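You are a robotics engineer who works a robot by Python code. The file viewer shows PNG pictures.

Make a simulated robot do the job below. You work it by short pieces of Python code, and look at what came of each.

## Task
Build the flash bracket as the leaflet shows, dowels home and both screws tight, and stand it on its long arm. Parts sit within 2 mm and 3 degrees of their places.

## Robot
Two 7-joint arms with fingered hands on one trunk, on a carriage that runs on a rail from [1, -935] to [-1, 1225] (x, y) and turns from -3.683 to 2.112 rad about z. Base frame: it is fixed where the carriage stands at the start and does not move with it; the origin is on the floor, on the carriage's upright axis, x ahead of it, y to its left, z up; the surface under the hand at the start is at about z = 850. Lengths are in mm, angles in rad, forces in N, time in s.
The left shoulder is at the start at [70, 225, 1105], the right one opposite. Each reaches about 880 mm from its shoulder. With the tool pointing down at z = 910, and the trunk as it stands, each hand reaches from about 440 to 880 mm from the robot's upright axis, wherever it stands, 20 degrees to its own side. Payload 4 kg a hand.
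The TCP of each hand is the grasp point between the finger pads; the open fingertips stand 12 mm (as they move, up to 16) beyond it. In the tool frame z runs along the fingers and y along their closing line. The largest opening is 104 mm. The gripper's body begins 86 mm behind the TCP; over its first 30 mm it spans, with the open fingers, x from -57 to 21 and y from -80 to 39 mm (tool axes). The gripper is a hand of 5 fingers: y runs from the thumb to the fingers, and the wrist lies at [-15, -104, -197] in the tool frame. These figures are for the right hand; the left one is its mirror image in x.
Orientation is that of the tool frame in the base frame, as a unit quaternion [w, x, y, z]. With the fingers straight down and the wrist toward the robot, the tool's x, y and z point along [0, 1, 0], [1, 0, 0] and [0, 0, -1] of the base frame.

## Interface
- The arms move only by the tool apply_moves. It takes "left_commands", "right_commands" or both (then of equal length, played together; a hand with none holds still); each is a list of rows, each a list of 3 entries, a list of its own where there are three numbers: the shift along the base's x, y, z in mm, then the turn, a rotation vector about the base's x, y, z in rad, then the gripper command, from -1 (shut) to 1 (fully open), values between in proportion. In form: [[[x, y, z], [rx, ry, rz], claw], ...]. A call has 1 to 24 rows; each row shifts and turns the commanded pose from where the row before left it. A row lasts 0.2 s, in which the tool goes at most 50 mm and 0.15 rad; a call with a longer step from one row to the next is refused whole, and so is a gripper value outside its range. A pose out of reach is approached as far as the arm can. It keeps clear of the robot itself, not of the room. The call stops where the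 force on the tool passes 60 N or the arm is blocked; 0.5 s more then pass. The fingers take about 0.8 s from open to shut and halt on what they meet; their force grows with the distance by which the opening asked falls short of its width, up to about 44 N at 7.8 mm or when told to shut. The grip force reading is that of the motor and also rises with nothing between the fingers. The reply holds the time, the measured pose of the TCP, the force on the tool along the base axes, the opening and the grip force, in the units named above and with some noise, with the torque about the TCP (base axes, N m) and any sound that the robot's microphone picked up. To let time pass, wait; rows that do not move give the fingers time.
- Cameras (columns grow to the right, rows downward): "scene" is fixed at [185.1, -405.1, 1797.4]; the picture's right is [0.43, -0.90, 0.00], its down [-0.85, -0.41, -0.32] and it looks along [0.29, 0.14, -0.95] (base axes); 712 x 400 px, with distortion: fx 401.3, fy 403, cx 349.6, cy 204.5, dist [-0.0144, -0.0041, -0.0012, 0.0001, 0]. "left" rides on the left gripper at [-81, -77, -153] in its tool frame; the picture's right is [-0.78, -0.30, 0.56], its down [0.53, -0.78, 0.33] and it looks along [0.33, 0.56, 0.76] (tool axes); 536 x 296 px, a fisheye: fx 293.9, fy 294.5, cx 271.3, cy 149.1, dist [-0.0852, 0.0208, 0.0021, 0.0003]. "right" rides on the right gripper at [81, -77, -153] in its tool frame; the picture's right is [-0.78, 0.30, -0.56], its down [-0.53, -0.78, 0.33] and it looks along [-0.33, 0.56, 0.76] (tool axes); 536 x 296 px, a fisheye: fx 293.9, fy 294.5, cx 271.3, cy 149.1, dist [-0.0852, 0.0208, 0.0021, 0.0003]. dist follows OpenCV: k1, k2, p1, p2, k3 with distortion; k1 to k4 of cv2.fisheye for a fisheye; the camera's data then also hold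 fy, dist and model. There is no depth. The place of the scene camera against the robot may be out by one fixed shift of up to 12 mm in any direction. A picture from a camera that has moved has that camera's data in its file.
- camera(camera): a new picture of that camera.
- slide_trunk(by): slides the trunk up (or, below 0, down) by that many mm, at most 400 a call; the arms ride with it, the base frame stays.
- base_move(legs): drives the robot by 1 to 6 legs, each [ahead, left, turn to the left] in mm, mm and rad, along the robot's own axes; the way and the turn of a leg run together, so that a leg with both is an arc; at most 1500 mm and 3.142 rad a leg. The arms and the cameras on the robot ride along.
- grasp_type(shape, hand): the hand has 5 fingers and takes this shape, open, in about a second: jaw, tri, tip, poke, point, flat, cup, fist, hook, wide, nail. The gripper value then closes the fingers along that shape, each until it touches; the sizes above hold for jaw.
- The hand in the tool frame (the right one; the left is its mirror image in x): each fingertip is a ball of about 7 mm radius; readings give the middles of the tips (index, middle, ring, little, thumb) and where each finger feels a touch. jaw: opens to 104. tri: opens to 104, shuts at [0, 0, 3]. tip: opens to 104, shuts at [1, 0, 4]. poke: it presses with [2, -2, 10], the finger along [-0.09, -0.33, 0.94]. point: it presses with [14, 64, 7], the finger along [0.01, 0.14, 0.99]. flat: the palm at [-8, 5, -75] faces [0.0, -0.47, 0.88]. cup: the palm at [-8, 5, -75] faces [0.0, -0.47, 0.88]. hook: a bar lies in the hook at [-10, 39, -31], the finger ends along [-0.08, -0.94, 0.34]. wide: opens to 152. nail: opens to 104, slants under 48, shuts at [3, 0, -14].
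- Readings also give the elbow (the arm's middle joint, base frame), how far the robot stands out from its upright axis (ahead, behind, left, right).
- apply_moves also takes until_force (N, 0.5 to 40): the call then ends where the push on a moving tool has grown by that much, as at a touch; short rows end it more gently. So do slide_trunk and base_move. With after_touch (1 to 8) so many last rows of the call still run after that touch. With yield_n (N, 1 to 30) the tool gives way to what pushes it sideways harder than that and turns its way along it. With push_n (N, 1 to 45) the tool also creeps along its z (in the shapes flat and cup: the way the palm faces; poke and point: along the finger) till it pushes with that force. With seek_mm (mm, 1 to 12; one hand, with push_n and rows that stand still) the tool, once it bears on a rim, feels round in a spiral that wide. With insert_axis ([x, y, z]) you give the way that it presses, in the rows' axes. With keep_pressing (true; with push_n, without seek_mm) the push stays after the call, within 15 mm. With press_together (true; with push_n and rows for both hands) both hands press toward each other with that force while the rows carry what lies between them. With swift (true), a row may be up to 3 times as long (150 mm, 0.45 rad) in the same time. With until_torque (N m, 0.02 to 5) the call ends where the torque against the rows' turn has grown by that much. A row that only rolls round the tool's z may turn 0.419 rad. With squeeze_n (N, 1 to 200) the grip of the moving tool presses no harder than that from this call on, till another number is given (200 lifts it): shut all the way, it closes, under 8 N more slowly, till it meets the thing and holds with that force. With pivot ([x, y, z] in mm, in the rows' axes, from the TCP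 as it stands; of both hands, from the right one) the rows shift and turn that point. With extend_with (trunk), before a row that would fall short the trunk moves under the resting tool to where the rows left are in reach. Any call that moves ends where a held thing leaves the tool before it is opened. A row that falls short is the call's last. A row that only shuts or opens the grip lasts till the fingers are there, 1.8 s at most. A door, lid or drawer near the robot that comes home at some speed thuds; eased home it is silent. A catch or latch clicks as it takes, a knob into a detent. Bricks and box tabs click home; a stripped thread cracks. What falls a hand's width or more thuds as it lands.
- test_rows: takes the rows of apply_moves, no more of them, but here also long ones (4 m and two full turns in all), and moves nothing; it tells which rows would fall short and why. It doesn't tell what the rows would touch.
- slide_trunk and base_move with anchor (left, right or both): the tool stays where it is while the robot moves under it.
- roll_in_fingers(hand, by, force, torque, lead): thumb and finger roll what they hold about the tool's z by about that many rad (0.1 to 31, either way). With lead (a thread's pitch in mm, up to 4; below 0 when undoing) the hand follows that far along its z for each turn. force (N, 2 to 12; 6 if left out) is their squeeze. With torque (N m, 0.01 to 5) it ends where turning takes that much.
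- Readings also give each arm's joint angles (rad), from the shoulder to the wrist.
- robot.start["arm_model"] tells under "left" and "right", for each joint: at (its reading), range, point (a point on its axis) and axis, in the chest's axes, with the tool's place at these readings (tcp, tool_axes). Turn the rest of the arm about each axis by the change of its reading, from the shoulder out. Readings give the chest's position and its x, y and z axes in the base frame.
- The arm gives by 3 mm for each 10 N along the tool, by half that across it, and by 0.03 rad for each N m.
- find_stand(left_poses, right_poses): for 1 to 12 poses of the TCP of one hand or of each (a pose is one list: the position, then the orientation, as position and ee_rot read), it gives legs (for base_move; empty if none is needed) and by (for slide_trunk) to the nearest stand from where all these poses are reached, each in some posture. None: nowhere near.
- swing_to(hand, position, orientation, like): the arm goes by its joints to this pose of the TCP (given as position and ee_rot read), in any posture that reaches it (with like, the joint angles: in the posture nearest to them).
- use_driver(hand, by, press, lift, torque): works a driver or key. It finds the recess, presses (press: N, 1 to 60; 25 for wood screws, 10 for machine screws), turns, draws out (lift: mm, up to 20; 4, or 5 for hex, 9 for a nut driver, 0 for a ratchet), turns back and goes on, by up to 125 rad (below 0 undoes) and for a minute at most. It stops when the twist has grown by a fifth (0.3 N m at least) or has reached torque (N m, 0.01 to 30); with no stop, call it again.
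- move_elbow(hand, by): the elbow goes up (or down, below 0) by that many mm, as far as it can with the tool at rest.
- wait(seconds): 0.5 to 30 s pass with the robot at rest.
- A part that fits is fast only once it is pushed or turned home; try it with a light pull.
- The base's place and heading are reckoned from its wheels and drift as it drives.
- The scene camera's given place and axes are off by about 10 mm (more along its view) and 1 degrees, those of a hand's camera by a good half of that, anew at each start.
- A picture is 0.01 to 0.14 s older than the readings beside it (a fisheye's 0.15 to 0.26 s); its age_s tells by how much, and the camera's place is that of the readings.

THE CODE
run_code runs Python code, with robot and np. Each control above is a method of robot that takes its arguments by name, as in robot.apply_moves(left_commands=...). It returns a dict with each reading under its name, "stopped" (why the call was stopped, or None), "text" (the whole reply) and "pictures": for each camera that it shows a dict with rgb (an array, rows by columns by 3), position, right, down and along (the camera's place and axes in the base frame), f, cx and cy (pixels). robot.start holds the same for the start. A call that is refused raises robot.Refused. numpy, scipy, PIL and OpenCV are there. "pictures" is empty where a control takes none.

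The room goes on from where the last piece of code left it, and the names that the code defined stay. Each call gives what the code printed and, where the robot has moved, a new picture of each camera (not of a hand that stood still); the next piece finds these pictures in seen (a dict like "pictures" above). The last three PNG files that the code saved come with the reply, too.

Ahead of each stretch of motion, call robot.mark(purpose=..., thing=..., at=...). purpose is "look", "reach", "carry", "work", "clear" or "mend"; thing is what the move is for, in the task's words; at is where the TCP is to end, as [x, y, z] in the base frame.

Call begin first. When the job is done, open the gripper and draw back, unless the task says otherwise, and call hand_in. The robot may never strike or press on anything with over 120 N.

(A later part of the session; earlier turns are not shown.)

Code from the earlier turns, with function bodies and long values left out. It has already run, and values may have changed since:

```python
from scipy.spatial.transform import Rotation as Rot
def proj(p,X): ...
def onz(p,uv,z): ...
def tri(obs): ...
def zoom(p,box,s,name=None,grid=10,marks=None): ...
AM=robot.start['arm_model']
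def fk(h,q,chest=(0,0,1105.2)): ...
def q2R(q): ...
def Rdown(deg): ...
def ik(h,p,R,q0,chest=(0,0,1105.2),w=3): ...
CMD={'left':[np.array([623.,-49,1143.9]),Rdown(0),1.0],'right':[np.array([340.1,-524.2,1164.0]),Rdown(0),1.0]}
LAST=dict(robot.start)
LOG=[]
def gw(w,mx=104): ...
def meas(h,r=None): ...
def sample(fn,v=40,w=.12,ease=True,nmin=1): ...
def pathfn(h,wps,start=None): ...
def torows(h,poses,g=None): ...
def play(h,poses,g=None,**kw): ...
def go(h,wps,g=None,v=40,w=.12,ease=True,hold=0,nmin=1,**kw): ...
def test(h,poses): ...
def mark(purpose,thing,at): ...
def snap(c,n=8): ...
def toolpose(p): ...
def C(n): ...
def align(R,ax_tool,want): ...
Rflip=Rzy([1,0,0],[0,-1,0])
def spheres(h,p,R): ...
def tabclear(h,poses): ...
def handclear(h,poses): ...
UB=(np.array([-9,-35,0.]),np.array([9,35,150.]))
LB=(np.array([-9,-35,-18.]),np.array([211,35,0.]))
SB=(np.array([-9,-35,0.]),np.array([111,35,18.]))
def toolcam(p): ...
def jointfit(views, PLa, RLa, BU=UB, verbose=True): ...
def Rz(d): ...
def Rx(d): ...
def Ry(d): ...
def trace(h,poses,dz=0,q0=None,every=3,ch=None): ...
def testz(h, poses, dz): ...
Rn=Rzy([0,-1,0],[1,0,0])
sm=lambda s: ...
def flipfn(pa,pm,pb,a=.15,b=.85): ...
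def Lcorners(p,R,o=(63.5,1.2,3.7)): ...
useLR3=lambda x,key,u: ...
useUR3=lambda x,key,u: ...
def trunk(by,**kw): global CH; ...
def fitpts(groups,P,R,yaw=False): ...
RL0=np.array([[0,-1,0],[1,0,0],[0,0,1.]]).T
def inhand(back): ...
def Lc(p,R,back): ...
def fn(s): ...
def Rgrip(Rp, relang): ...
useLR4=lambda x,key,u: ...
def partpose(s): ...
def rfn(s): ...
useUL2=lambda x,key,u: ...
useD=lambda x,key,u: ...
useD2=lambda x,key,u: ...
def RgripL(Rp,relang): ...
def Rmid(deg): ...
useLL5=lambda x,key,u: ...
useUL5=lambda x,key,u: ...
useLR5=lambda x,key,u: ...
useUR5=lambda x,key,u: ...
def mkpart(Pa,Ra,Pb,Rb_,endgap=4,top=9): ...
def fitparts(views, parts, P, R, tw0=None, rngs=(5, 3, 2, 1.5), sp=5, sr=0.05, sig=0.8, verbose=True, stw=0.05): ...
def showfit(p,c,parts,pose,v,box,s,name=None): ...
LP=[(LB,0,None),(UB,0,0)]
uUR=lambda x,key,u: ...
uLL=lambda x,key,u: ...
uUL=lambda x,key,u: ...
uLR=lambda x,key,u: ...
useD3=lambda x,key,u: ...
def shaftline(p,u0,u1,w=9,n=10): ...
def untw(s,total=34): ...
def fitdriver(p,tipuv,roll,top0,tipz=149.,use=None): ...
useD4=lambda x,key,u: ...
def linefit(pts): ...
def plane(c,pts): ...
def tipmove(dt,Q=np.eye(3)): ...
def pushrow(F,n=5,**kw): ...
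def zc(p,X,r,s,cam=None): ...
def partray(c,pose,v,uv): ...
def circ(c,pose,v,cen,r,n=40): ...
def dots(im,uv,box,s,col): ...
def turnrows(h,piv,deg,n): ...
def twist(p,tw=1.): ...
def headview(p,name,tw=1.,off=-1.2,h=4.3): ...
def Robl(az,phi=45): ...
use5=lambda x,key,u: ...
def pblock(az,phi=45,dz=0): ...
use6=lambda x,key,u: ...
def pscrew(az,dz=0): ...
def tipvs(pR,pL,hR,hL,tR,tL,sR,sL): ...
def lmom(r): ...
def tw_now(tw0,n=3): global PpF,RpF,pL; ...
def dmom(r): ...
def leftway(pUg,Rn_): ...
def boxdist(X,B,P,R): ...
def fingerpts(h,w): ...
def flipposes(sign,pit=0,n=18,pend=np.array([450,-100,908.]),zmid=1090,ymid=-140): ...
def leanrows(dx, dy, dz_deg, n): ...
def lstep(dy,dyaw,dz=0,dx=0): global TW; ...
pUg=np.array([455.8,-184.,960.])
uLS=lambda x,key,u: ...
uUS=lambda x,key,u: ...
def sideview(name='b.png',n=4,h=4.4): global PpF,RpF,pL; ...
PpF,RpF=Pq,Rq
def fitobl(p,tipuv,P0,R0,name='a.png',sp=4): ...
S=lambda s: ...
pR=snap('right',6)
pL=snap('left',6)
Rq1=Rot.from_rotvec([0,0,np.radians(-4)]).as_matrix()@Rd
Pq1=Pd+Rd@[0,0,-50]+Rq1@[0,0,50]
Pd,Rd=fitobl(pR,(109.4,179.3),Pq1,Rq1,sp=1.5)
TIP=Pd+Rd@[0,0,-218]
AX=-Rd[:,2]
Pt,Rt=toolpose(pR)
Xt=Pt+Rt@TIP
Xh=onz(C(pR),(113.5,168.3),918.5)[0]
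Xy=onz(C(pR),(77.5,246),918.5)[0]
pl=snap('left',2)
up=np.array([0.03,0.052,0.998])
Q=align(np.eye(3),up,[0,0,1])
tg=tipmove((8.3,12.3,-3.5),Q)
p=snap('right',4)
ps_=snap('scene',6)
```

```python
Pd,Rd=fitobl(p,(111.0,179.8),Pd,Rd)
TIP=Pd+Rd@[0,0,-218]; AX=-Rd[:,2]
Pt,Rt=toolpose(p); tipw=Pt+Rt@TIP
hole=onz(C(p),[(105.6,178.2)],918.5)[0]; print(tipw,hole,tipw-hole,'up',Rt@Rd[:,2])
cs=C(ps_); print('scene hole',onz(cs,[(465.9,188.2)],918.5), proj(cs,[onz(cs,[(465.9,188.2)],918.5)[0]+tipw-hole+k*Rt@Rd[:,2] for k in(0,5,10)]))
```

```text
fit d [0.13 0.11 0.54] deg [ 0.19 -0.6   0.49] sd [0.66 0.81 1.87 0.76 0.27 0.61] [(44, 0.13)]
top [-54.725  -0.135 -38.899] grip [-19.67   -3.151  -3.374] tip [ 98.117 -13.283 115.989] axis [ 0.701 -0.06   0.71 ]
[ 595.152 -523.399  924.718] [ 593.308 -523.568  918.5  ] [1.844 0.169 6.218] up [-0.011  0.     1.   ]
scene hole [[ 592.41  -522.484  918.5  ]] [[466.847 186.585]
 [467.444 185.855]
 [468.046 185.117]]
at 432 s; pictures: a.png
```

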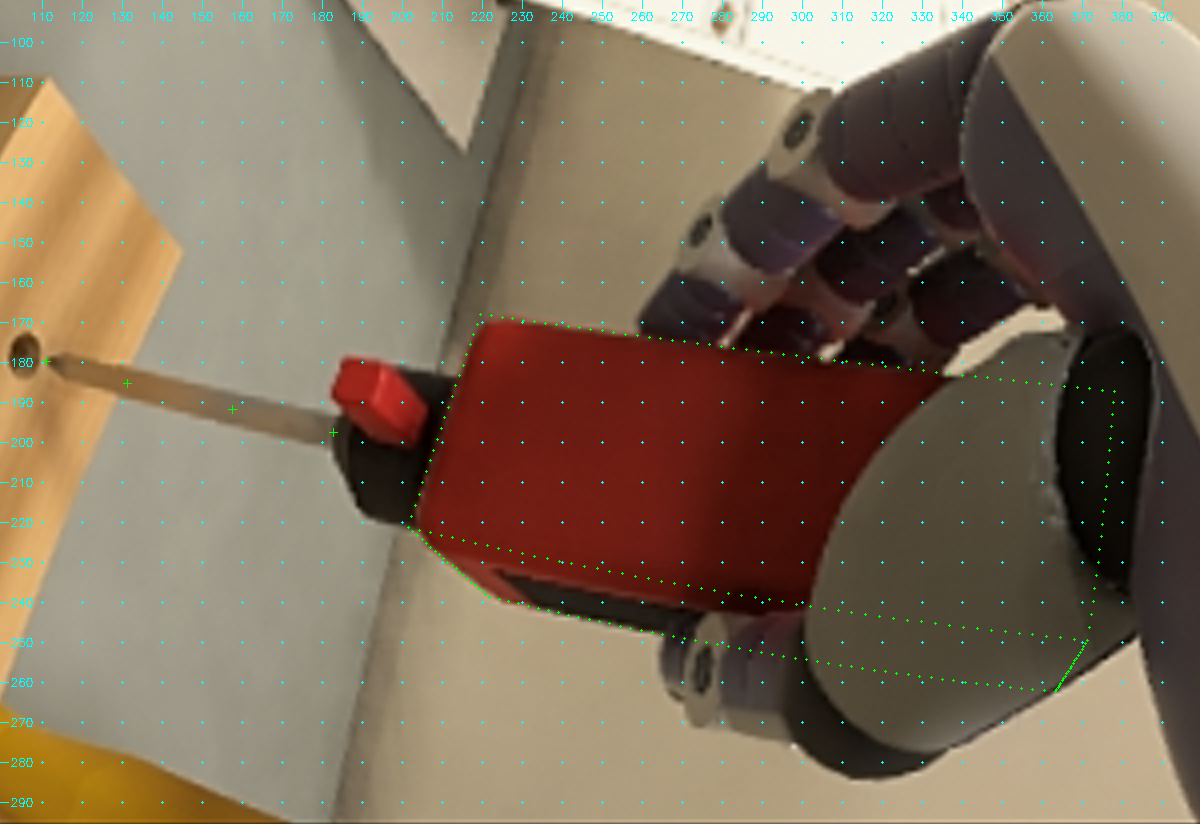

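```python
p0,R0=CMD['right'][:2]
Q=align(np.eye(3),[-0.011,0,1],[0,0,1])
t1=tipmove((-1.6,-0.1,-3),Q)
poses=[t1]+[(t1[0]+[0,0,-z],t1[1]) for z in (3,6,9,13,18,23,28,33,38,43,48,53,58,62,65,68,70,72,74)]
r=play('right',poses,until_force=5)
```

```text
t 434.1 stopped: stopped in row 7 (right hand): the force on the tool changed by as much as was asked; the commanded pose now lies on the row's line, as far along as the tool got ["right joints allow a turn about the tool's z of: [0.175, -3.316]", "stopped in row 7 (right hand): the force on the tool changed by as much as was asked; the commanded pose now lies on the row's line, as far along as the tool got"]
  right [ 584.2 -515.9 1060.7] d [-2.3 -1.7 61.8] drot [ 0.26  0.07 -0.14] F [0.0, -0.3, -2.3] T [-0.06, 0.07, -0.01] w 29.9 gf 21.7
    q [1.016, 1.429, -1.117, 1.841, 1.826, -0.52, -1.388] elb [131.7, -699.6, 1230.8] {'right_fingertips': [[7.3, 19.6, 2.5], [-11.3, 22.7, 4.2], [-27.4, 24.9, -0.2], [-43.3, 25.6, -11.9], [-17.0, -29.0, 0.6]], 'right_touch': [[7.1, 15.5, 4.0], [-12.8, 18.0, 4.3], [-28.1, 20.3, 0.0], [-42.9, 20.8, -12.6], [-16.2, -23.8, 0.5]]}
at 434 s; pictures: scene, right
```

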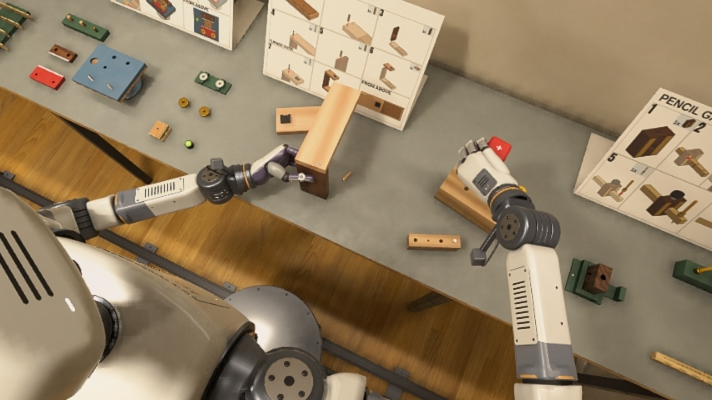

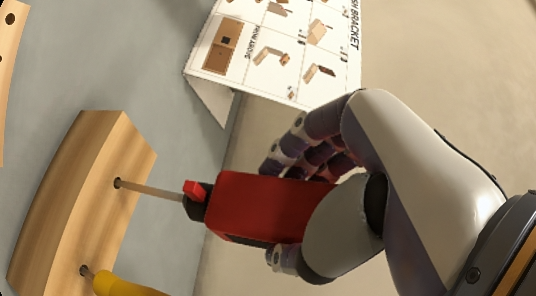

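```python
pm,Rm=meas('right'); CMD['right'][0]=np.array([CMD['right'][0][0],CMD['right'][0][1],pm[2]-1.0]); print(CMD['right'][0])
p=snap('right',4); ps_=snap('scene',6)
zoom(p,(95,155,155,215),14,'b.png',grid=5)
zoom(ps_,(445,170,495,210),20,'c.png',grid=5)
print(LAST['text'])
```

```text
[ 586.47 -514.24 1059.7 ]
t: 434.1
left_position: [459.2, -184.6, 961.3]
left_ee_rot: [0.517, 0.486, 0.512, -0.485]
left_force: [1.1, -0.9, 1.9]
left_ft_torque: [-0.06, 0.02, 0.04]
left_width: 5.7
left_gripper_force: 44.1
left_shape: jaw
left_fingertips: [[-4.1, 12.6, 3.7], [11.7, 11.8, 4.6], [28.0, 10.8, -0.7], [42.8, 10.2, -13.4], [-0.7, -13.5, 3.2]]
left_touch: [[-5.4, 7.5, 4.1], [12.0, 7.0, 4.3], [28.5, 5.4, -1.1], [42.4, 5.3, -13.0], [0.7, -10.4, 2.6]]
left_joint angles: [0.143, 0.52, -0.822, 1.876, 2.344, -0.01, -0.321]
left_elbow: [126.1, 242.5, 959.4]
right_position: [584.2, -515.9, 1060.7]
right_ee_rot: [0.379, 0.126, 0.916, -0.017]
right_force: [0.0, -0.3, -2.3]
right_ft_torque: [-0.06, 0.07, -0.01]
right_width: 29.9
right_gripper_force: 21.7
right_shape: jaw
right_fingertips: [[7.3, 19.6, 2.5], [-11.3, 22.7, 4.2], [-27.4, 24.9, -0.2], [-43.3, 25.6, -11.9], [-17.0, -29.0, 0.6]]
right_touch: [[7.1, 15.5, 4.0], [-12.8, 18.0, 4.3], [-28.1, 20.3, 0.0], [-42.9, 20.8, -12.6], [-16.2, -23.8, 0.5]]
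right_joint angles: [1.016, 1.429, -1.117, 1.841, 1.826, -0.52, -1.388]
right_elbow: [131.7, -699.6, 1230.8]
right joints allow a turn about the tool's z of: [0.175, -3.316]
trunk travel left (down, up): [-752.0, 188.0]
robot x, y, heading: [-0.1, -142.0, 0.001]
stands out: [622.0, 228.0, 1586.0, 1014.0]
chest position: [1.7, -140.6, 1257.3]
chest axes: [[1.0, 0.0, -0.0007], [0.0, 1.0, 0.0003], [0.0007, -0.0003, 1.0]]
stopped in row 7 (right hand): the force on the tool changed by as much as was asked; the commanded pose now lies on the row's line, as far along as the tool got
at 434 s; pictures: b.png, c.png
```

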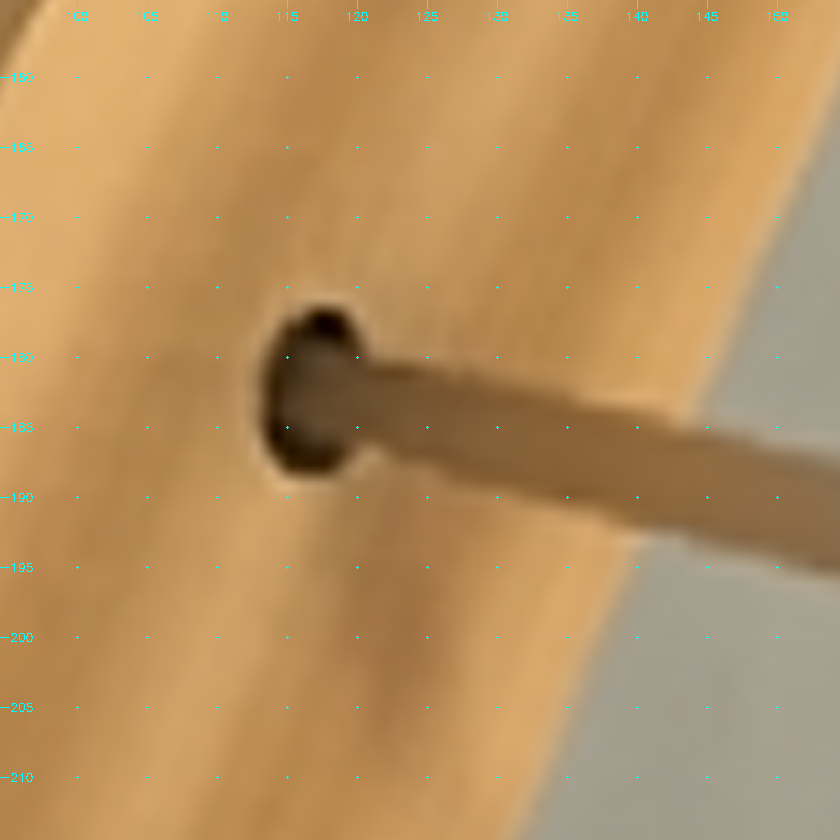

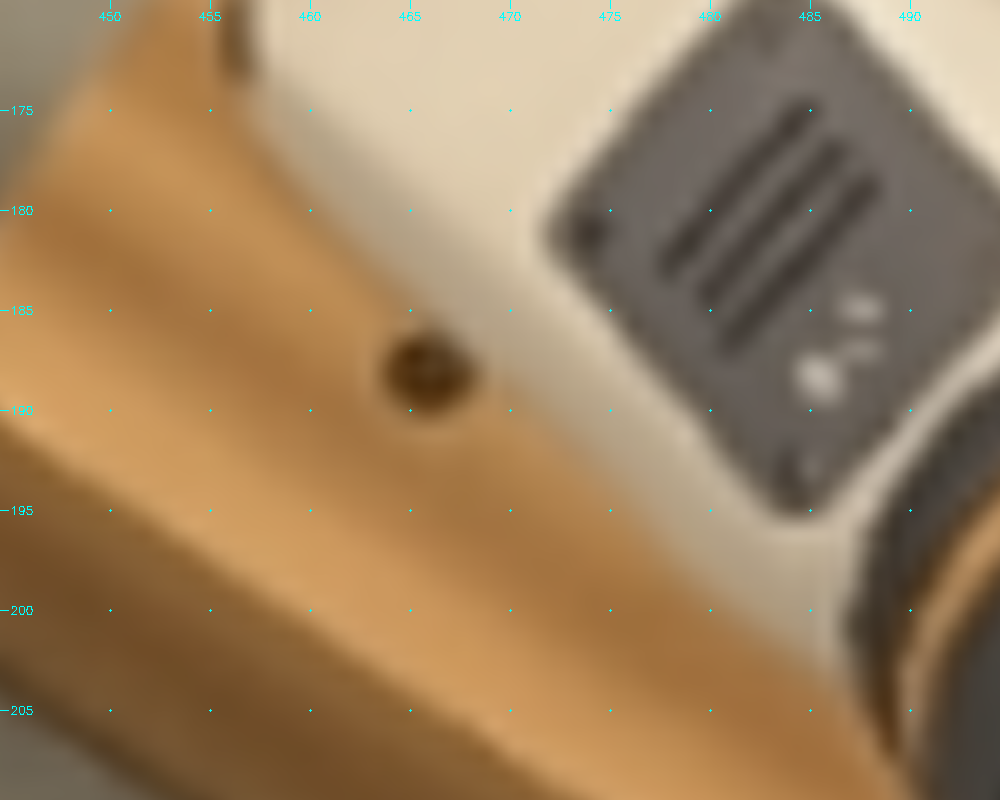

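```python
p0,R0=CMD['right'][:2]
poses=[(p0+[0,0,-z],R0) for z in (3,7,12,17,22,27,32,37,42,46,50,53,55,57,59,61)]
r=play('right',poses,until_force=7)
```

```text
t 438.0 stopped: stopped in row 16 (right hand): the force on the tool changed by as much as was asked; the commanded pose now lies on the row's line, as far along as the tool got ["right joints allow a turn about the tool's z of: [0.175, -3.491]", "stopped in row 16 (right hand): the force on the tool changed by as much as was asked; the commanded pose now lies on the row's line, as far along as the tool got"]
  right [ 582.3 -514.5 1007.8] d [-4.2 -0.3  9.1] drot [ 0.15 -0.27 -0.29] F [-0.6, -0.4, -1.0] T [-0.04, 0.09, -0.01] w 29.9 gf 22.2
    q [0.906, 1.401, -1.145, 1.808, 1.859, -0.398, -1.497] elb [135.4, -697.0, 1216.1] {'right_fingertips': [[7.3, 19.6, 2.5], [-11.3, 22.7, 4.2], [-27.4, 24.9, -0.2], [-43.3, 25.6, -11.9], [-17.9, -29.0, 1.3]], 'right_touch': [[6.5, 14.8, 2.9], [-12.8, 18.0, 3.8], [-27.5, 19.8, -0.3], [-42.8, 22.6, -12.0], [-17.2, -24.1, 1.1]]}
at 438 s; pictures: scene, right
```

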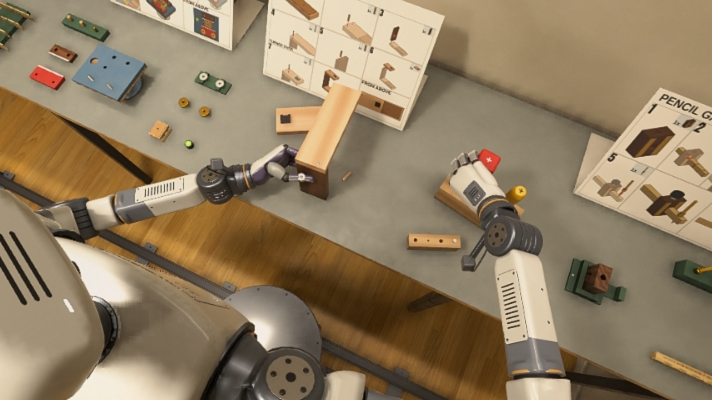

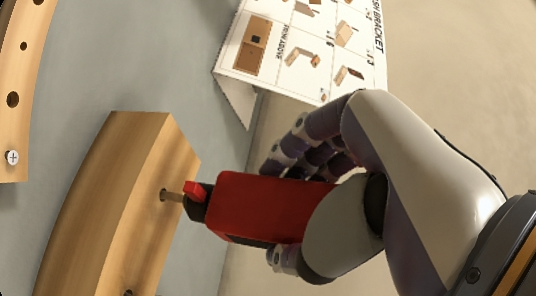

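```python
pm,Rm=meas('right'); CMD['right'][0]=np.array([CMD['right'][0][0]-1,CMD['right'][0][1]+.5,pm[2]-1.0]); print(CMD['right'][0])
am=robot.start['arm_model']
for h in('left','right'):
    print(h,[(j['range']) for j in am[h]['joints']] if 'joints' in am[h] else am[h])
print(Rn,Rflip,RL0,pUg)
```

```text
[ 585.47 -513.74 1006.8 ]
left {'at': [1.54113, -0.16336, -0.63565, 1.18944, 0.43145, -1.99247, 0.72396], 'range': [[-1.15192, 2.96706], [-0.40143, 2.56563], [-2.56563, 2.56563], [0.03491, 2.51327], [-2.86234, 2.86234], [-2.00713, 2.00713], [-3.00197, 3.00197]], 'point': [[70.0, 155.0, 0.0], [70.0, 225.0, 0.0], [170.6, 208.4, -3.0], [403.8, 158.0, 6.2], [453.4, 97.4, 75.3], [518.6, -34.0, 235.9], [551.7, -34.0, 192.0]], 'axis': [[0.0, -1.0, 0.0], [0.0296, 0.0, 0.9996], [-0.9863, 0.1626, 0.0293], [-0.1484, -0.7939, -0.5896], [-0.2996, 0.6043, -0.7383], [-0.5289, -0.7492, -0.3987], [-0.6018, -0.0001, 0.7986]], 'slides': [False, False, False, False, False, False, False], 'tcp': [623.0, -49.0, 38.7], 'tool_axes': [[-0.0001, 1.0, 0.0], [1.0, 0.0001, 0.0], [0.0, 0.0, -1.0]]}
right {'at': [0.06737, 1.44705, 0.99501, 1.81619, 1.56748, -1.99578, 0.15499], 'range': [[-1.15192, 2.96706], [-0.40143, 2.56563], [-2.56563, 2.56563], [0.03491, 2.51327], [-2.86234, 2.86234], [-2.00713, 2.00713], [-3.00197, 3.00197]], 'point': [[70.0, -155.0, 0.0], [70.0, -225.0, 0.0], [70.8, -326.2, -12.6], [82.5, -564.5, -24.6], [133.3, -569.8, 66.5], [235.7, -539.3, 256.0], [268.8, -539.2, 212.1]], 'axis': [[0.0, -1.0, 0.0], [-0.9977, 0.0, -0.0673], [0.0083, -0.9923, -0.1232], [-0.8733, -0.0673, 0.4826], [0.4706, 0.1406, 0.8711], [0.1235, -0.988, 0.0927], [0.602, 0.0003, -0.7985]], 'slides': [False, False, False, False, False, False, False], 'tcp': [340.1, -524.2, 58.8], 'tool_axes': [[-0.0002, 1.0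, 0.0002], [1.0, 0.0002, 0.0002], [0.0002, 0.0002, -1.0]]}
[[ 0.  1.  0.]
 [ 0.  0. -1.]
 [-1.  0.  0.]] [[-0.  0.  1.]
 [ 0. -1.  0.]
 [ 1.  0.  0.]] [[ 0.  1.  0.]
 [-1.  0.  0.]
 [ 0.  0.  1.]] [ 455.8 -184.   960. ]
at 438 s; pictures: none, as the robot has not moved
```

```python
rng_=np.random.default_rng(0)
def iks(h,p,R,ch,n=14):
    rg=np.array(AM[h]['range']); out=[]
    for k in range(n):
        q0=rng_.uniform(rg[:,0]*.8,rg[:,1]*.8)
        q,e=ik(h,p,R,q0,chest=ch,w=.3)
        if e<2:
            mg=np.minimum(q-rg[:,0],rg[:,1]-q).min(); out.append((round(mg,2),q.round(2),fk(h,q,ch)[2][3].round(0)))
    out.sort(key=lambda o:-o[0]); return out
Xs=np.array([np.cos(np.radians(119)),np.sin(np.radians(119)),0])
pS=np.array([640,-113,863.])+Xs*20
for chz in(1105,1254):
  ch=np.array([0,-140,chz])
  for az,pp in [(29,pS),(-151,pS),(-61,pS+Xs*40),(180,np.array([450,-115,1040.])),(0,np.array([450,-115,1040.])),(90,np.array([450,-150,1040.]))]:
    o=iks('right',pp,Rdown(az),ch); print(chz,az,len(o),o[:2])
```

```text
1105 29 9 [(np.float64(0.68), array([ 1.62,  0.28, -1.77,  1.45, -1.98,  0.91, -2.28]), array([ 402., -440., 1117.])), (np.float64(0.61), array([ 1.14,  0.21, -1.07,  1.45,  0.75, -1.32,  0.54]), array([ 379., -418.,  972.]))]
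1105 -151 0 []
1105 -61 9 [(np.float64(0.13), array([ 1.54, -0.27, -1.69,  0.86,  1.08, -1.84,  2.14]), array([ 392., -255., 1092.])), (np.float64(0.13), array([ 1.57, -0.27, -1.75,  0.86, -1.98,  1.81, -0.98]), array([ 392., -254., 1102.]))]
1105 180 4 [(np.float64(0.24), array([ 2.27, -0.08, -2.32,  1.2 , -0.11,  1.73,  0.8 ]), array([ 337., -323., 1313.])), (np.float64(0.15), array([ 1.95,  0.08, -1.76,  1.2 ,  2.56, -1.86, -1.97]), array([ 388., -374., 1228.]))]
1105 0 8 [(np.float64(0.06), array([ 2.91, -0.12, -2.42,  2.02,  2.15, -0.57,  1.49]), array([ 163., -311., 1428.])), (np.float64(0.0), array([ 1.6 ,  0.23, -1.17,  2.02,  1.09, -2.01,  1.56]), array([ 405., -424., 1123.]))]
1105 90 9 [(np.float64(0.67), array([ 1.59,  0.58, -1.19,  1.84,  1.87, -1.32, -0.27]), array([ 365., -535., 1119.])), (np.float64(0.42), array([ 1.34,  0.44, -0.86,  1.84,  1.67, -1.58, -0.21]), array([ 378., -497., 1047.]))]
1254 29 9 [(np.float64(0.64), array([ 1.18,  0.24, -1.57,  1.28,  0.79, -0.86,  0.77]), array([ 380., -425., 1127.])), (np.float64(0.6), array([ 0.98,  0.2 , -1.24,  1.28,  0.64, -1.  ,  0.57]), array([ 353., -415., 1072.]))]
1254 -151 0 []
1254 -61 11 [(np.float64(0.02), array([ 1.09, -0.39, -1.28,  0.56,  0.35, -1.71,  1.99]), array([ 345., -219., 1116.])), (np.float64(0.02), array([ 1.1 , -0.38, -1.33,  0.56,  0.4 , -1.7 ,  2.01]), array([ 347., -220., 1119.]))]
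1254 180 4 [(np.float64(0.37), array([ 1.73,  0.09, -1.87,  1.29, -0.75,  1.64,  1.1 ]), array([ 407., -377., 1304.])), (np.float64(0.23), array([ 1.56,  0.12, -1.61,  1.29, -0.97,  1.78,  1.22]), array([ 410., -386., 1250.]))]
1254 0 9 [(np.float64(0.41), array([ 1.86,  0.24, -1.89,  2.1 , -2.08,  1.42, -1.19]), array([ 392., -428., 1345.])), (np.float64(0.41), array([ 1.92,  0.22, -1.94,  2.1 ,  1.09, -1.36,  1.98]), array([ 388., -422., 1362.]))]
1254 90 6 [(np.float64(0.24), array([ 0.93,  0.44, -0.82,  1.92, -1.77,  1.52,  2.77]), array([ 330., -497., 1078.])), (np.float64(0.21), array([ 1.34,  0.63, -1.35,  1.92, -1.51,  1.1 ,  2.8 ]), array([ 349., -550., 1194.]))]
at 438 s; pictures: none, as the robot has not moved
```

```python
qL=np.array(LAST['left_joint angles'])
for chz in(1105,1180,1254):
    ch=np.array([0,-140,chz]); print('---',chz)
    q,e=ik('left',CMD['left'][0],CMD['left'][1],qL,chest=ch,w=1); print(q.round(2),e)
    trace('left',flipposes(-1,zmid=1010,n=24),ch=ch,q0=q,every=4)
    for nm,pp,R in[('screw',np.array([468,-100,1250.]),Rdown(76)),('screw low',np.array([468,-100,1185.]),Rdown(76)),('short',np.array([450,-115,1040.]),Rdown(180)),('dowel',np.array([522,-243,843.]),Rdown(73)),('dowel up',np.array([432,-100,1035.]),Rdown(73))]:
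        print(nm,iks('right',pp,R,ch,8)[:1])
```

```text
--- 1105
[ 0.62  0.75 -1.12  2.24  2.86  0.44 -0.43] 0.010753281566565822
[ 456. -184.  960.] q [ 0.7   0.78 -1.17  2.21  2.86  0.36 -0.37] err 0.0 elb [239. 312. 916.] wr [351.  13. 945.]
[ 455. -170. 1001.] q [ 0.43  0.67 -0.95  2.26  2.24  0.44 -0.47] err 0.0 elb [195. 282. 857.] wr [324.  -1. 936.]
[ 454. -156. 1011.] q [ 0.34  0.63 -0.92  2.22  1.57  0.48 -0.46] err 0.0 elb [176. 272. 841.] wr [321.  -5. 914.]
[ 453. -142. 1009.] q [ 0.36  0.69 -0.95  2.21  1.25  0.53 -0.7 ] err 0.0 elb [177. 288. 853.] wr [324.   8. 905.]
[ 452. -128.  994.] q [ 0.27  0.72 -0.85  2.27  1.17  0.36 -1.18] err 0.0 elb [153. 298. 853.] wr [314.  27. 911.]
[ 451. -114.  966.] q [-0.07  0.44 -0.48  2.37  0.88 -0.2  -1.58] err 0.0 elb [ 66. 223. 794.] wr [286.  32. 927.]
[ 450. -100.  908.] q [-0.25  0.21 -0.45  2.42  0.31 -0.55 -1.77] err 0.0 elb [  5. 146. 776.] wr [253.   4. 923.]
screw [(np.float64(0.42), array([ 1.98,  0.27, -1.06,  1.35,  1.92, -1.59, -0.03]), array([ 371., -439., 1246.]))]
screw low [(np.float64(0.29), array([ 1.68,  0.21, -0.8 ,  1.54,  1.63, -1.71,  0.06]), array([ 402., -423., 1154.]))]
short [(np.float64(0.01), array([ 1.75,  0.09, -1.43,  1.2 , -0.82,  2.  ,  1.35]), array([ 405., -375., 1168.]))]
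dowel [(np.float64(0.2), array([ 0.6 ,  0.24, -0.26,  1.8 , -2.19,  1.81,  2.52]), array([ 272., -439.,  841.]))]
dowel up [(np.float64(0.56), array([ 1.58,  0.46, -1.18,  1.96,  1.58, -1.31,  0.24]), array([ 382., -501., 1115.]))]
--- 1180
[ 0.4   0.68 -1.04  2.09  2.59  0.26 -0.35] 0.0071811183598425535
[ 456. -184.  960.] q [ 0.44  0.71 -1.06  2.06  2.62  0.19 -0.33] err 0.0 elb [195. 293. 941.] wr [351.  13. 945.]
[ 455. -170. 1001.] q [-0.01  0.37 -0.58  2.1   2.09 -0.02 -0.63] err 0.0 elb [ 84. 197. 859.] wr [324.  -1. 936.]
[ 454. -156. 1011.] q [-0.22 -0.07 -0.25  2.05  2.08 -0.52 -1.37] err 0.0 elb [ 14.  58. 845.] wr [321.  -5. 914.]
[ 453. -142. 1009.] q [-0.24 -0.17 -0.13  2.03  2.06 -0.78 -1.93] err 0.0 elb [  8.  24. 851.] wr [324.   8. 905.]
[ 452. -128.  994.] q [-0.27 -0.16 -0.09  2.09  1.9  -0.86 -2.34] err 0.0 elb [ -1.  30. 852.] wr [314.  27. 911.]
[ 451. -114.  966.] q [-0.35 -0.11 -0.12  2.2   1.57 -0.77 -2.61] err 0.0 elb [-27.  44. 856.] wr [286.  32. 927.]
[ 450. -100.  908.] q [-0.47 -0.17 -0.19  2.24  1.02 -0.63 -2.77] err 0.0 elb [-63.  24. 873.] wr [253.   4. 923.]
screw [(np.float64(0.27), array([ 1.63,  0.2 , -0.77,  1.56,  1.59, -1.74,  0.07]), array([ 405., -419., 1214.]))]
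screw low [(np.float64(0.5), array([ 1.62,  0.35, -1.  ,  1.7 ,  1.66, -1.5 ,  0.07]), array([ 395., -465., 1206.]))]
short [(np.float64(0.02), array([ 1.53,  0.1 , -1.33,  1.27, -1.03,  1.99,  1.36]), array([ 410., -379., 1172.]))]
dowel [(np.float64(0.78), array([ 1.01,  0.76, -1.23,  1.73,  1.44, -0.97, -0.46]), array([ 293., -587., 1049.]))]
dowel up [(np.float64(0.49), array([ 1.21,  0.4 , -1.  ,  2.02,  1.3 , -1.45,  0.19]), array([ 373., -482., 1077.]))]
--- 1254
[ 0.15  0.54 -0.84  1.89  2.35  0.01 -0.32] 0.0004829959988255646
[ 456. -184.  960.] q [ 0.2   0.56 -0.86  1.87  2.37 -0.05 -0.29] err 0.0 elb [140. 254. 967.] wr [351.  13. 945.]
[ 455. -170. 1001.] q [-0.18  0.14 -0.38  1.9   2.2  -0.37 -0.93] err 0.0 elb [ 29. 124. 918.] wr [324.  -1. 936.]
[ 454. -156. 1011.] q [-0.26 -0.14 -0.16  1.84  2.22 -0.75 -1.59] err 0.0 elb [  3.  34. 924.] wr [321.  -5. 914.]
[ 453. -142. 1009.] q [-0.26 -0.22 -0.05  1.81  2.17 -0.98 -2.12] err 0.0 elb [  4.  11. 928.] wr [324.   8. 905.]
[ 452. -128.  994.] q [-0.29 -0.22 -0.    1.87  2.01 -1.04 -2.56] err 0.0 elb [ -6.  12. 930.] wr [314.  27. 911.]
[ 451. -114.  966.] q [-0.38 -0.21 -0.01  1.98  1.73 -0.94 -2.91] err 0.0 elb [-34.  12. 938.] wr [286.  32. 927.]
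[ 450. -100.  908.] q [-0.36  0.23 -0.43  2.02  1.48 -0.16 -3.  ] err 0.0 elb [-31. 153. 936.] wr [253.   4. 923.]
screw [(np.float64(0.16), array([ 1.35,  0.13, -0.63,  1.72,  1.36, -1.84,  0.05]), array([ 404., -396., 1195.]))]
screw low [(np.float64(0.67), array([ 1.54,  0.43, -1.14,  1.81,  1.6 , -1.34,  0.07]), array([ 387., -489., 1252.]))]
short [(np.float64(0.28), array([ 1.62,  0.12, -1.7 ,  1.29, -0.9 ,  1.73,  1.18]), array([ 410., -385., 1268.]))]
dowel [(np.float64(0.9), array([ 0.91,  0.72, -1.27,  1.61,  1.4 , -0.86, -0.56]), array([ 285., -574., 1093.]))]
dowel up [(np.float64(0.48), array([ 1.89,  0.47, -1.99,  2.03,  1.49, -0.59,  0.35]), array([ 369., -502., 1343.]))]
at 438 s; pictures: none, as the robot has not moved
```

```python
def flip2(pend,aend=0,n=22,zmid=1010,a0=3.3):
    p0=CMD['left'][0]; out=[]
    for s in np.linspace(0,1,n+1)[1:]:
        R=Rz(a0+(90+aend-a0)*s)@Ry(-180*s)@Rn
        p=p0*(1-s)+np.array(pend)*s; p[2]+=(zmid-935)*np.sin(np.pi*s)**.6 if s<1 else 0
        out.append((p,R))
    return out
for pend,a in[((450,-100,912),0),((455,-60,912),0),((450,-140,912),0),((440,-80,912),10)]:
    print(pend,a); test('left',flip2(pend,a))
print(type(LOG),len(LOG))
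for r in LOG:
    if r.get('right_shape')=='nail' or r.get('left_shape')=='nail':
        h='right' if r.get('right_shape')=='nail' else 'left'
        print(r['t'],h,r[h+'_position'],q2R(r[h+'_ee_rot']).round(2)[:,[0,2]].T.tolist(),r[h+'_width'],r[h+'_fingertips'])
```

```text
(450, -100, 912) 0
every row is in reach
left fingertips at the last pose, as now bent (base frame): [[457.0, -112.0, 911.0], [457.0, -111.0, 929.0], [453.0, -110.0, 943.0], [440.0, -109.0, 958.0], [456.0, -86.0, 916.0]]
(455, -60, 912) 0
every row is in reach
left fingertips at the last pose, as now bent (base frame): [[461.0, -72.0, 911.0], [461.0, -72.0, 929.0], [457.0, -71.0, 943.0], [444.0, -70.0, 958.0], [460.0, -46.0, 916.0]]
(450, -140, 912) 0
every row is in reach
left fingertips at the last pose, as now bent (base frame): [[457.0, -152.0, 911.0], [457.0, -151.0, 929.0], [453.0, -150.0, 943.0], [440.0, -149.0, 958.0], [456.0, -126.0, 916.0]]
(440, -80, 912) 10
left hand would fall short: row 19, 20, 21, 22 (row 19: the arm would meet the robot's body; short by 11.0 mm and 0.175 rad; another posture of the arm reaches the last pose; with extend_with the robot looks for a place from which the rows are in reach)
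left fingertips at the last pose, as now bent (base frame): [[448.0, -91.0, 911.0], [448.0, -91.0, 929.0], [444.0, -90.0, 943.0], [431.0, -92.0, 958.0], [442.0, -66.0, 916.0]]
<class 'list'> 191
52.9 left [497.0, 101.8, 886.5] [[0.05, 1.0, -0.0], [-0.0, -0.0, -1.0]] 96.4 [[0.0, 57.9, 2.0], [8.6, -3.8, -47.0], [25.5, -7.3, -55.0], [37.4, -7.3, -62.0], [0.2, -57.9, 1.9]]
54.7 left [495.3, 102.6, 869.8] [[0.05, 1.0, -0.0], [-0.0, -0.0, -1.0]] 25.9 [[-1.7, 18.5, -14.0], [8.6, -3.8, -47.0], [25.5, -7.3, -55.0], [36.2, -8.2, -62.0], [-1.8, -22.8, -15.0]]
56.1 left [497.2, 103.1, 852.6] [[0.12, 0.99, 0.0], [0.0, 0.0, -1.0]] 19.3 [[-3.3, 16.6, -13.4], [8.6, -3.8, -47.0], [25.5, -7.3, -55.0], [36.2, -8.2, -62.0], [-2.5, -18.3, -15.1]]
58.3 left [496.0, 102.7, 843.2] [[0.12, 0.99, 0.0], [0.0, 0.0, -1.0]] 19.6 [[-3.3, 16.6, -13.4], [8.6, -3.8, -47.0], [25.5, -7.3, -55.0], [36.2, -8.2, -62.0], [-2.5, -18.3, -15.1]]
60.4 left [496.0, 102.4, 842.9] [[0.12, 0.99, -0.0], [-0.0, -0.0, -1.0]] 3.5 [[-3.3, 7.1, -14.1], [10.0, -3.5, -53.3], [24.9, -7.4, -61.1], [35.6, -7.3, -67.2], [-3.4, -10.9, -15.0]]
61.6 left [495.3, 101.5, 867.9] [[0.12, 0.99, 0.0], [0.0, 0.0, -1.0]] 1.1 [[-4.5, 6.8, -12.7], [9.1, -3.2, -57.1], [25.6, -5.9, -63.4], [36.1, -6.1, -68.8], [-2.1, -11.0, -14.5]]
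62.5 left [495.4, 101.6, 867.6] [[0.12, 0.99, 0.0], [0.0, 0.0, -1.0]] 1.1 [[-4.5, 6.8, -12.7], [9.1, -3.2, -57.1], [25.6, -5.9, -63.4], [36.1, -6.1, -68.8], [-2.1, -11.0, -14.5]]
64.9 left [495.4, 101.4, 867.7] [[0.12, 0.99, 0.0], [0.0, 0.0, -1.0]] 0.8 [[-4.3, 5.9, -12.3], [9.1, -3.2, -57.1], [25.3, -5.0, -62.7], [37.0, -6.6, -68.6], [-2.9, -11.0, -15.1]]
66.1 left [495.4, 101.5, 867.6] [[0.12, 0.99, 0.0], [0.0, 0.0, -1.0]] 0.8 [[-4.3, 5.9, -12.3], [9.1, -3.2, -57.1], [25.3, -5.0, -62.7], [37.0, -6.6, -68.6], [-2.9, -11.0, -15.1]]
67.8 left [495.3, 101.5, 867.7] [[0.12, 0.99, 0.0], [0.0, 0.0, -1.0]] 0.8 [[-4.3, 5.9, -12.3], [9.1, -3.2, -57.1], [25.3, -5.0, -62.7], [37.0, -6.6, -68.6], [-2.9, -11.0, -15.1]]
70.5 left [495.5, 101.4, 867.6] [[0.12, 0.99, 0.0], [0.0, 0.0, -1.0]] 0.8 [[-4.3, 5.9, -12.3], [9.1, -3.2, -57.1], [25.3, -5.0, -62.7], [37.0, -6.6, -68.6], [-2.9, -11.0, -15.1]]
71.5 left [495.5, 101.4, 867.6] [[0.12, 0.99, 0.0], [0.0, 0.0, -1.0]] 0.8 [[-4.3, 5.9, -12.3], [9.1, -3.2, -57.1], [25.3, -5.0, -62.7], [37.0, -6.6, -68.6], [-2.9, -11.0, -15.1]]
73.6 left [495.4, 101.6, 867.6] [[0.12, 0.99, 0.0], [0.0, 0.0, -1.0]] 0.8 [[-4.3, 5.9, -12.3], [9.1, -3.2, -57.1], [25.3, -5.0, -62.7], [37.0, -6.6, -68.6], [-2.9, -11.0, -15.1]]
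77.7 left [495.3, 101.7, 867.7] [[0.12, 0.99, 0.0], [0.0, 0.0, -1.0]] 0.8 [[-4.3, 5.9, -12.3], [9.1, -3.2, -57.1], [25.3, -5.0, -62.7], [37.0, -6.6, -68.6], [-2.9, -11.0, -15.1]]
79.3 left [495.4, 101.5, 867.6] [[0.12, 0.99, 0.0], [0.0, 0.0, -1.0]] 0.8 [[-4.3, 5.9, -12.3], [9.1, -3.2, -57.1], [25.3, -5.0, -62.7], [37.0, -6.6, -68.6], [-2.9, -11.0, -15.1]]
84.4 left [441.7, -162.0, 897.6] [[0.0, 0.12, 0.99], [1.0, 0.0, -0.0]] 0.7 [[-4.3, 5.9, -12.3], [9.1, -3.2, -57.1], [25.3, -5.0, -62.7], [37.0, -6.6, -68.6], [-2.9, -11.0, -15.1]]
85.9 left [439.4, -162.0, 889.2] [[0.14, 0.01, 0.99], [0.99, 0.01, -0.14]] 0.7 [[-4.3, 5.9, -12.3], [9.1, -3.2, -57.1], [25.3, -5.0, -62.7], [37.0, -6.6, -68.6], [-2.9, -11.0, -15.1]]
86.7 left [439.0, -160.5, 888.6] [[0.14, 0.01, 0.99], [0.99, 0.01, -0.14]] 0.7 [[-4.3, 5.9, -12.3], [9.1, -3.2, -57.1], [25.3, -5.0, -62.7], [37.0, -6.6, -68.6], [-2.9, -11.0, -15.1]]
88.6 left [438.6, -162.3, 883.7] [[0.14, 0.01, 0.99], [0.99, 0.01, -0.14]] 0.8 [[-4.3, 5.9, -12.3], [9.1, -3.2, -57.1], [25.3, -5.0, -62.7], [37.0, -6.6, -68.6], [-2.4, -10.7, -14.7]]
90.7 left [438.1, -160.6, 881.3] [[0.14, 0.01, 0.99], [0.99, 0.01, -0.14]] 2.7 [[-5.7, 6.2, -13.3], [8.7, -1.6, -58.5], [24.8, -3.6, -64.9], [37.1, -5.0, -69.7], [-2.0, -12.1, -14.5]]
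92.5 left [438.1, -160.8, 881.7] [[0.14, 0.01, 0.99], [0.99, 0.01, -0.14]] 29.6 [[-2.3, 21.8, -14.3], [8.9, -4.3, -46.9], [24.3, -7.0, -55.2], [37.4, -8.5, -62.4], [-2.2, -22.5, -14.9]]
95.5 left [439.7, -20.0, 950.3] [[0.37, 0.68, 0.64], [0.68, 0.28, -0.68]] 29.7 [[-2.3, 21.8, -14.3], [8.9, -4.3, -46.9], [24.3, -7.0, -55.2], [36.2, -8.1, -62.1], [-2.2, -22.5, -14.9]]
97.4 left [439.9, -19.7, 950.3] [[0.36, 0.68, 0.64], [0.68, 0.28, -0.68]] 29.7 [[-2.3, 21.8, -14.3], [8.9, -4.3, -46.9], [24.3, -7.0, -55.2], [36.2, -8.1, -62.1], [-2.2, -22.5, -14.9]]
101.1 left [439.2, -20.0, 950.7] [[0.36, 0.68, 0.64], [0.68, 0.28, -0.68]] 29.7 [[-2.3, 21.8, -14.3], [8.9, -4.3, -46.9], [24.3, -7.0, -55.2], [36.2, -8.1, -62.1], [-2.2, -22.5, -14.9]]
104.3 left [439.0, -20.4, 950.8] [[0.36, 0.68, 0.64], [0.68, 0.28, -0.68]] 29.7 [[-2.3, 21.8, -14.3], [8.9, -4.3, -46.9], [24.3, -7.0, -55.2], [36.2, -8.1, -62.1], [-2.2, -22.5, -14.9]]
107.3 left [440.5, -20.0, 948.7] [[0.36, 0.68, 0.64], [0.68, 0.28, -0.68]] 29.7 [[-2.3, 21.8, -14.3], [8.9, -4.3, -46.9], [24.3, -7.0, -55.2], [36.2, -8.1, -62.1], [-2.2, -22.5, -14.9]]
at 438 s; pictures: scene
```

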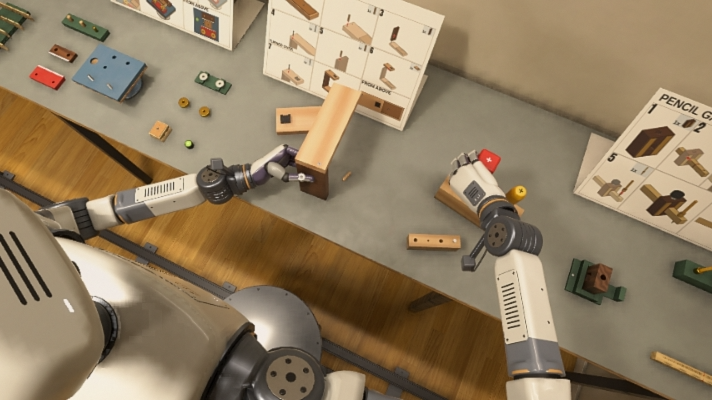

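```python
p0,R0=CMD['right'][:2]
pW=np.array([510,-450,1070.]); RW=Rdown(73)
wps=[(p0-R0[:,2]*45,R0),(p0-R0[:,2]*85+[0,8,0],R0),(pW,RW)]
poses=sample(pathfn('right',wps),v=28,w=.11)
test('right',poses)
mark('clear','driver',pW)
r=play('right',[(p0,R0)]*5,g=[gw(34),gw(42),gw(52),gw(62),gw(68)])
r=play('right',poses)
```

```text
every row is in reach
right fingertips at the last pose, as now bent (base frame): [[508.0, -430.0, 1067.0], [526.0, -434.0, 1066.0], [542.0, -436.0, 1070.0], [558.0, -440.0, 1082.0], [517.0, -485.0, 1069.0]]
t 440.1 stopped: None ["right joints allow a turn about the tool's z of: [0.175, -3.491]"]
  right [ 583.5 -515.9 1006.7] d [-2.  -2.2 -0.1] drot [ 0.09  0.14 -0.31] F [0.1, -0.1, -0.4] T [-0.02, 0.01, 0.0] w 67.9 gf 0.1
    q [0.911, 1.396, -1.147, 1.805, 1.845, -0.408, -1.482] elb [137.3, -696.9, 1214.9] {'right_mean force': [-0.17, -0.13, 0.18], 'right_fingertips': [[6.5, 39.4, 5.1], [-11.4, 40.9, 3.5], [-26.6, 40.1, 1.1], [-42.2, 41.0, -12.0], [-0.2, -42.0, 3.2]]}
t 442.9 stopped: None ["right joints allow a turn about the tool's z of: [3.491, -2.443]"]
  right [ 508.7 -451.7 1070.6] d [-1.3 -1.7  0.6] drot [ 0.03  0.23 -0.49] F [-0.1, 0.9, 0.6] T [0.0, 0.0, 0.02] w 68.6 gf 0.0
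    q [1.152, 1.204, -1.011, 1.712, 1.918, -1.307, -0.831] elb [203.4, -676.3, 1211.8] {'right_fingertips': [[6.2, 41.4, 5.2], [-11.4, 40.9, 3.5], [-26.6, 40.1, 1.1], [-42.6, 43.1, -12.7], [-0.2, -42.0, 3.2]]}
at 443 s; pictures: scene, right
```

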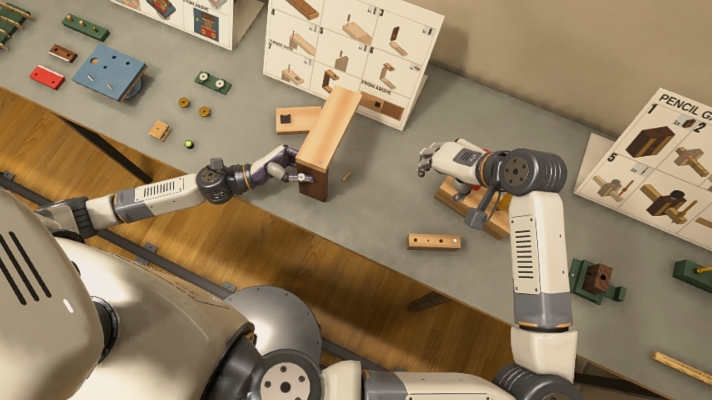

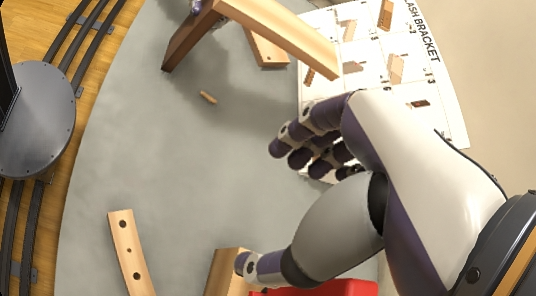

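```python
r=robot.wait(0.5) if False else None
ps=sideview()
Pt,Rt=toolpose(pL); print('tool',Pt,'L origin in tool',(PpF-Pt)@Rt,'rot in tool',(Rt.T@RpF).round(3))
print(LP, UB, LB, SB)
print(LAST['left_fingertips'],LAST['left_touch'],LAST['left_force'],LAST['left_ft_torque'])
```

```text
d [ 3.23 -0.19 -0.21] deg [-0.03  4.84 -0.28] sd [0.22 0.15 0.29] twist [-0.45] sd [0.38] cam [array([ 0., -0., -0.])]
[(0, 0, 241, 0.07), (0, 1, 42, 0.12)]
[ 462.769 -189.254 1000.55 ] yaw 2.64 Z [-0.132  0.001 -0.991]
tool [ 459.136 -188.197  961.14 ] L origin in tool [-39.406   3.545   1.432] rot in tool [[ 0.131  0.012  0.991]
 [ 0.991 -0.014 -0.131]
 [ 0.012  1.    -0.013]]
[((array([ -9., -35., -18.]), array([211.,  35.,   0.])), 0, None), ((array([ -9., -35.,   0.]), array([  9.,  35., 150.])), 0, 0)] (array([ -9., -35.,   0.]), array([  9.,  35., 150.])) (array([ -9., -35., -18.]), array([211.,  35.,   0.])) (array([ -9., -35.,   0.]), array([111.,  35.,  18.]))
[[-6.0, 11.8, 4.3], [9.4, 10.6, 3.8], [28.7, 9.0, -0.5], [41.7, 8.0, -13.2], [-0.4, -15.1, 3.2]] [[-6.6, 9.3, 3.4], [9.1, 5.8, 3.7], [27.3, 3.4, -1.4], [41.2, 2.2, -13.3], [0.2, -9.8, 3.3]] [0.0, 0.8, -1.3] [-0.04, 0.22, 0.0]
at 443 s; pictures: b.png
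```

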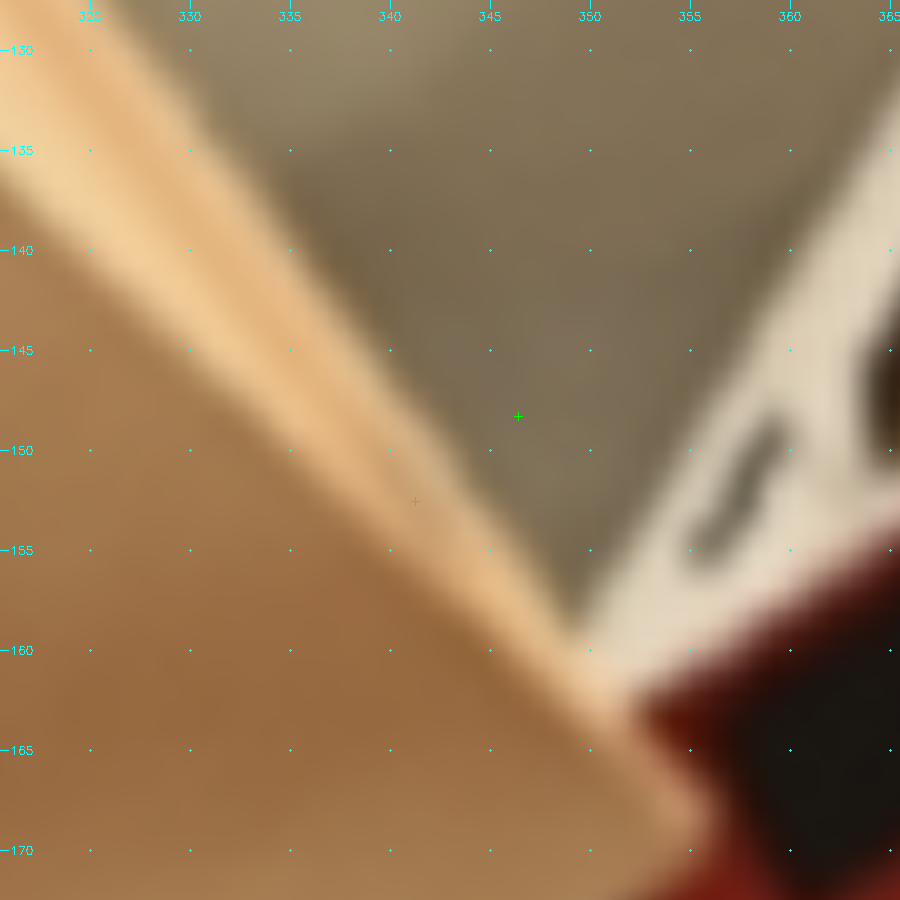

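```python
pend=np.array([446,-105,942.]); p0=CMD['left'][0].copy()
def fl(s):
    R=Rz(3.3+(90-3.3)*s)@Ry(-180*s)@Rn
    p=p0*(1-s)+pend*s; p[2]+=58*np.sin(np.pi*min(max(s,0),1))**.75 if 0<s<1 else 0
    return p,R
poses=sample(fl,v=30,w=.135)
print(len(poses),'tab',tabclear('left',poses),'hands',handclear('left',poses))
# lowest corner of the L along the way
Pt,Rt=toolpose(pL); Lp=(PpF-Pt)@Rt; Lr=Rt.T@RpF
cs_=np.array([[x,y,z] for x,z in[(-9,150),(9,150),(-9,-18),(211,-18),(211,0)] for y in(-35,35)])
print([round(float((p+[4,-1,3]+(Lp+cs_@Lr.T)@R.T)[:,2].min())) for p,R in poses])
c2,r2=spheres('right',*CMD['right'][:2])
print('to right hand',min(float((np.linalg.norm((p+(Lp+cs_@Lr.T)@R.T)[:,None]-c2[None],axis=2)-r2).min()) for p,R in poses))
t=robot.test_rows(left_commands=torows('left',poses[1::2]+([poses[-1]] if len(poses)%2 else [])))['text']; print(t)
if t.startswith('every row'):
    mark('carry','long arm with upright',[446,-105,905])
    r=play('left',poses)
```

```text
28 tab [24. 57. 12. 45. 55. 70. 68. 56.] hands 261
[856, 864, 870, 878, 886, 895, 904, 915, 926, 938, 950, 963, 975, 988, 998, 990, 981, 972, 963, 954, 945, 935, 926, 917, 908, 899, 891, 886]
to right hand 128.58370401816973
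every row is in reach
left fingertips at the last pose, as now bent (base frame): [[453.0, -117.0, 940.0], [453.0, -116.0, 956.0], [448.0, -115.0, 974.0], [436.0, -114.0, 988.0], [452.0, -90.0, 946.0]]
t 446.9 stopped: None ["left joints allow a turn about the tool's z of: [5.061, -0.349]"]
  left [ 453.1 -144.  1011.2] d [2.9 0.7 3.4] drot [ 0.44 -0.42 -0.47] F [-0.6, 0.3, -2.7] T [0.04, -0.01, 0.01] w 4.8 gf 44.2
    q [-0.241, -0.038, -0.209, 1.813, 2.416, -0.831, -2.337] elb [8.9, 66.8, 921.5] {'left_fingertips': [[-6.3, 10.0, 4.9], [12.7, 11.2, 4.0], [27.8, 11.1, 0.1], [41.3, 9.4, -11.9], [1.2, -16.2, 2.9]], 'left_touch': [[-6.2, 7.2, 4.0], [12.3, 5.4, 4.1], [28.0, 6.0, 0.1], [42.8, 6.6, -11.9], [2.1, -12.0, 3.3]]}
t 450.2 stopped: None ["left joints allow a turn about the tool's z of: [0.524, -5.236]"]
  left [ 449.2 -103.7  945.2] d [3.2 1.3 3.2] drot [ 0.57  0.65 -0.08] F [0.6, -0.1, -2.8] T [0.18, -0.01, -0.03] w 4.5 gf 44.3
    q [-0.396, 0.143, -0.377, 2.128, 1.018, -0.29, -2.594] elb [-44.2, 123.0, 940.7] {'left_fingertips': [[-6.3, 10.0, 4.9], [12.7, 11.2, 4.0], [27.8, 11.1, 0.1], [41.3, 9.4, -11.9], [1.4, -16.3, 2.9]], 'left_touch': [[-5.4, 6.6, 4.4], [11.7, 6.8, 4.2], [28.1, 5.4, 0.5], [41.9, 6.9, -12.0], [0.9, -11.1, 3.0]]}
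at 450 s; pictures: scene, left
```

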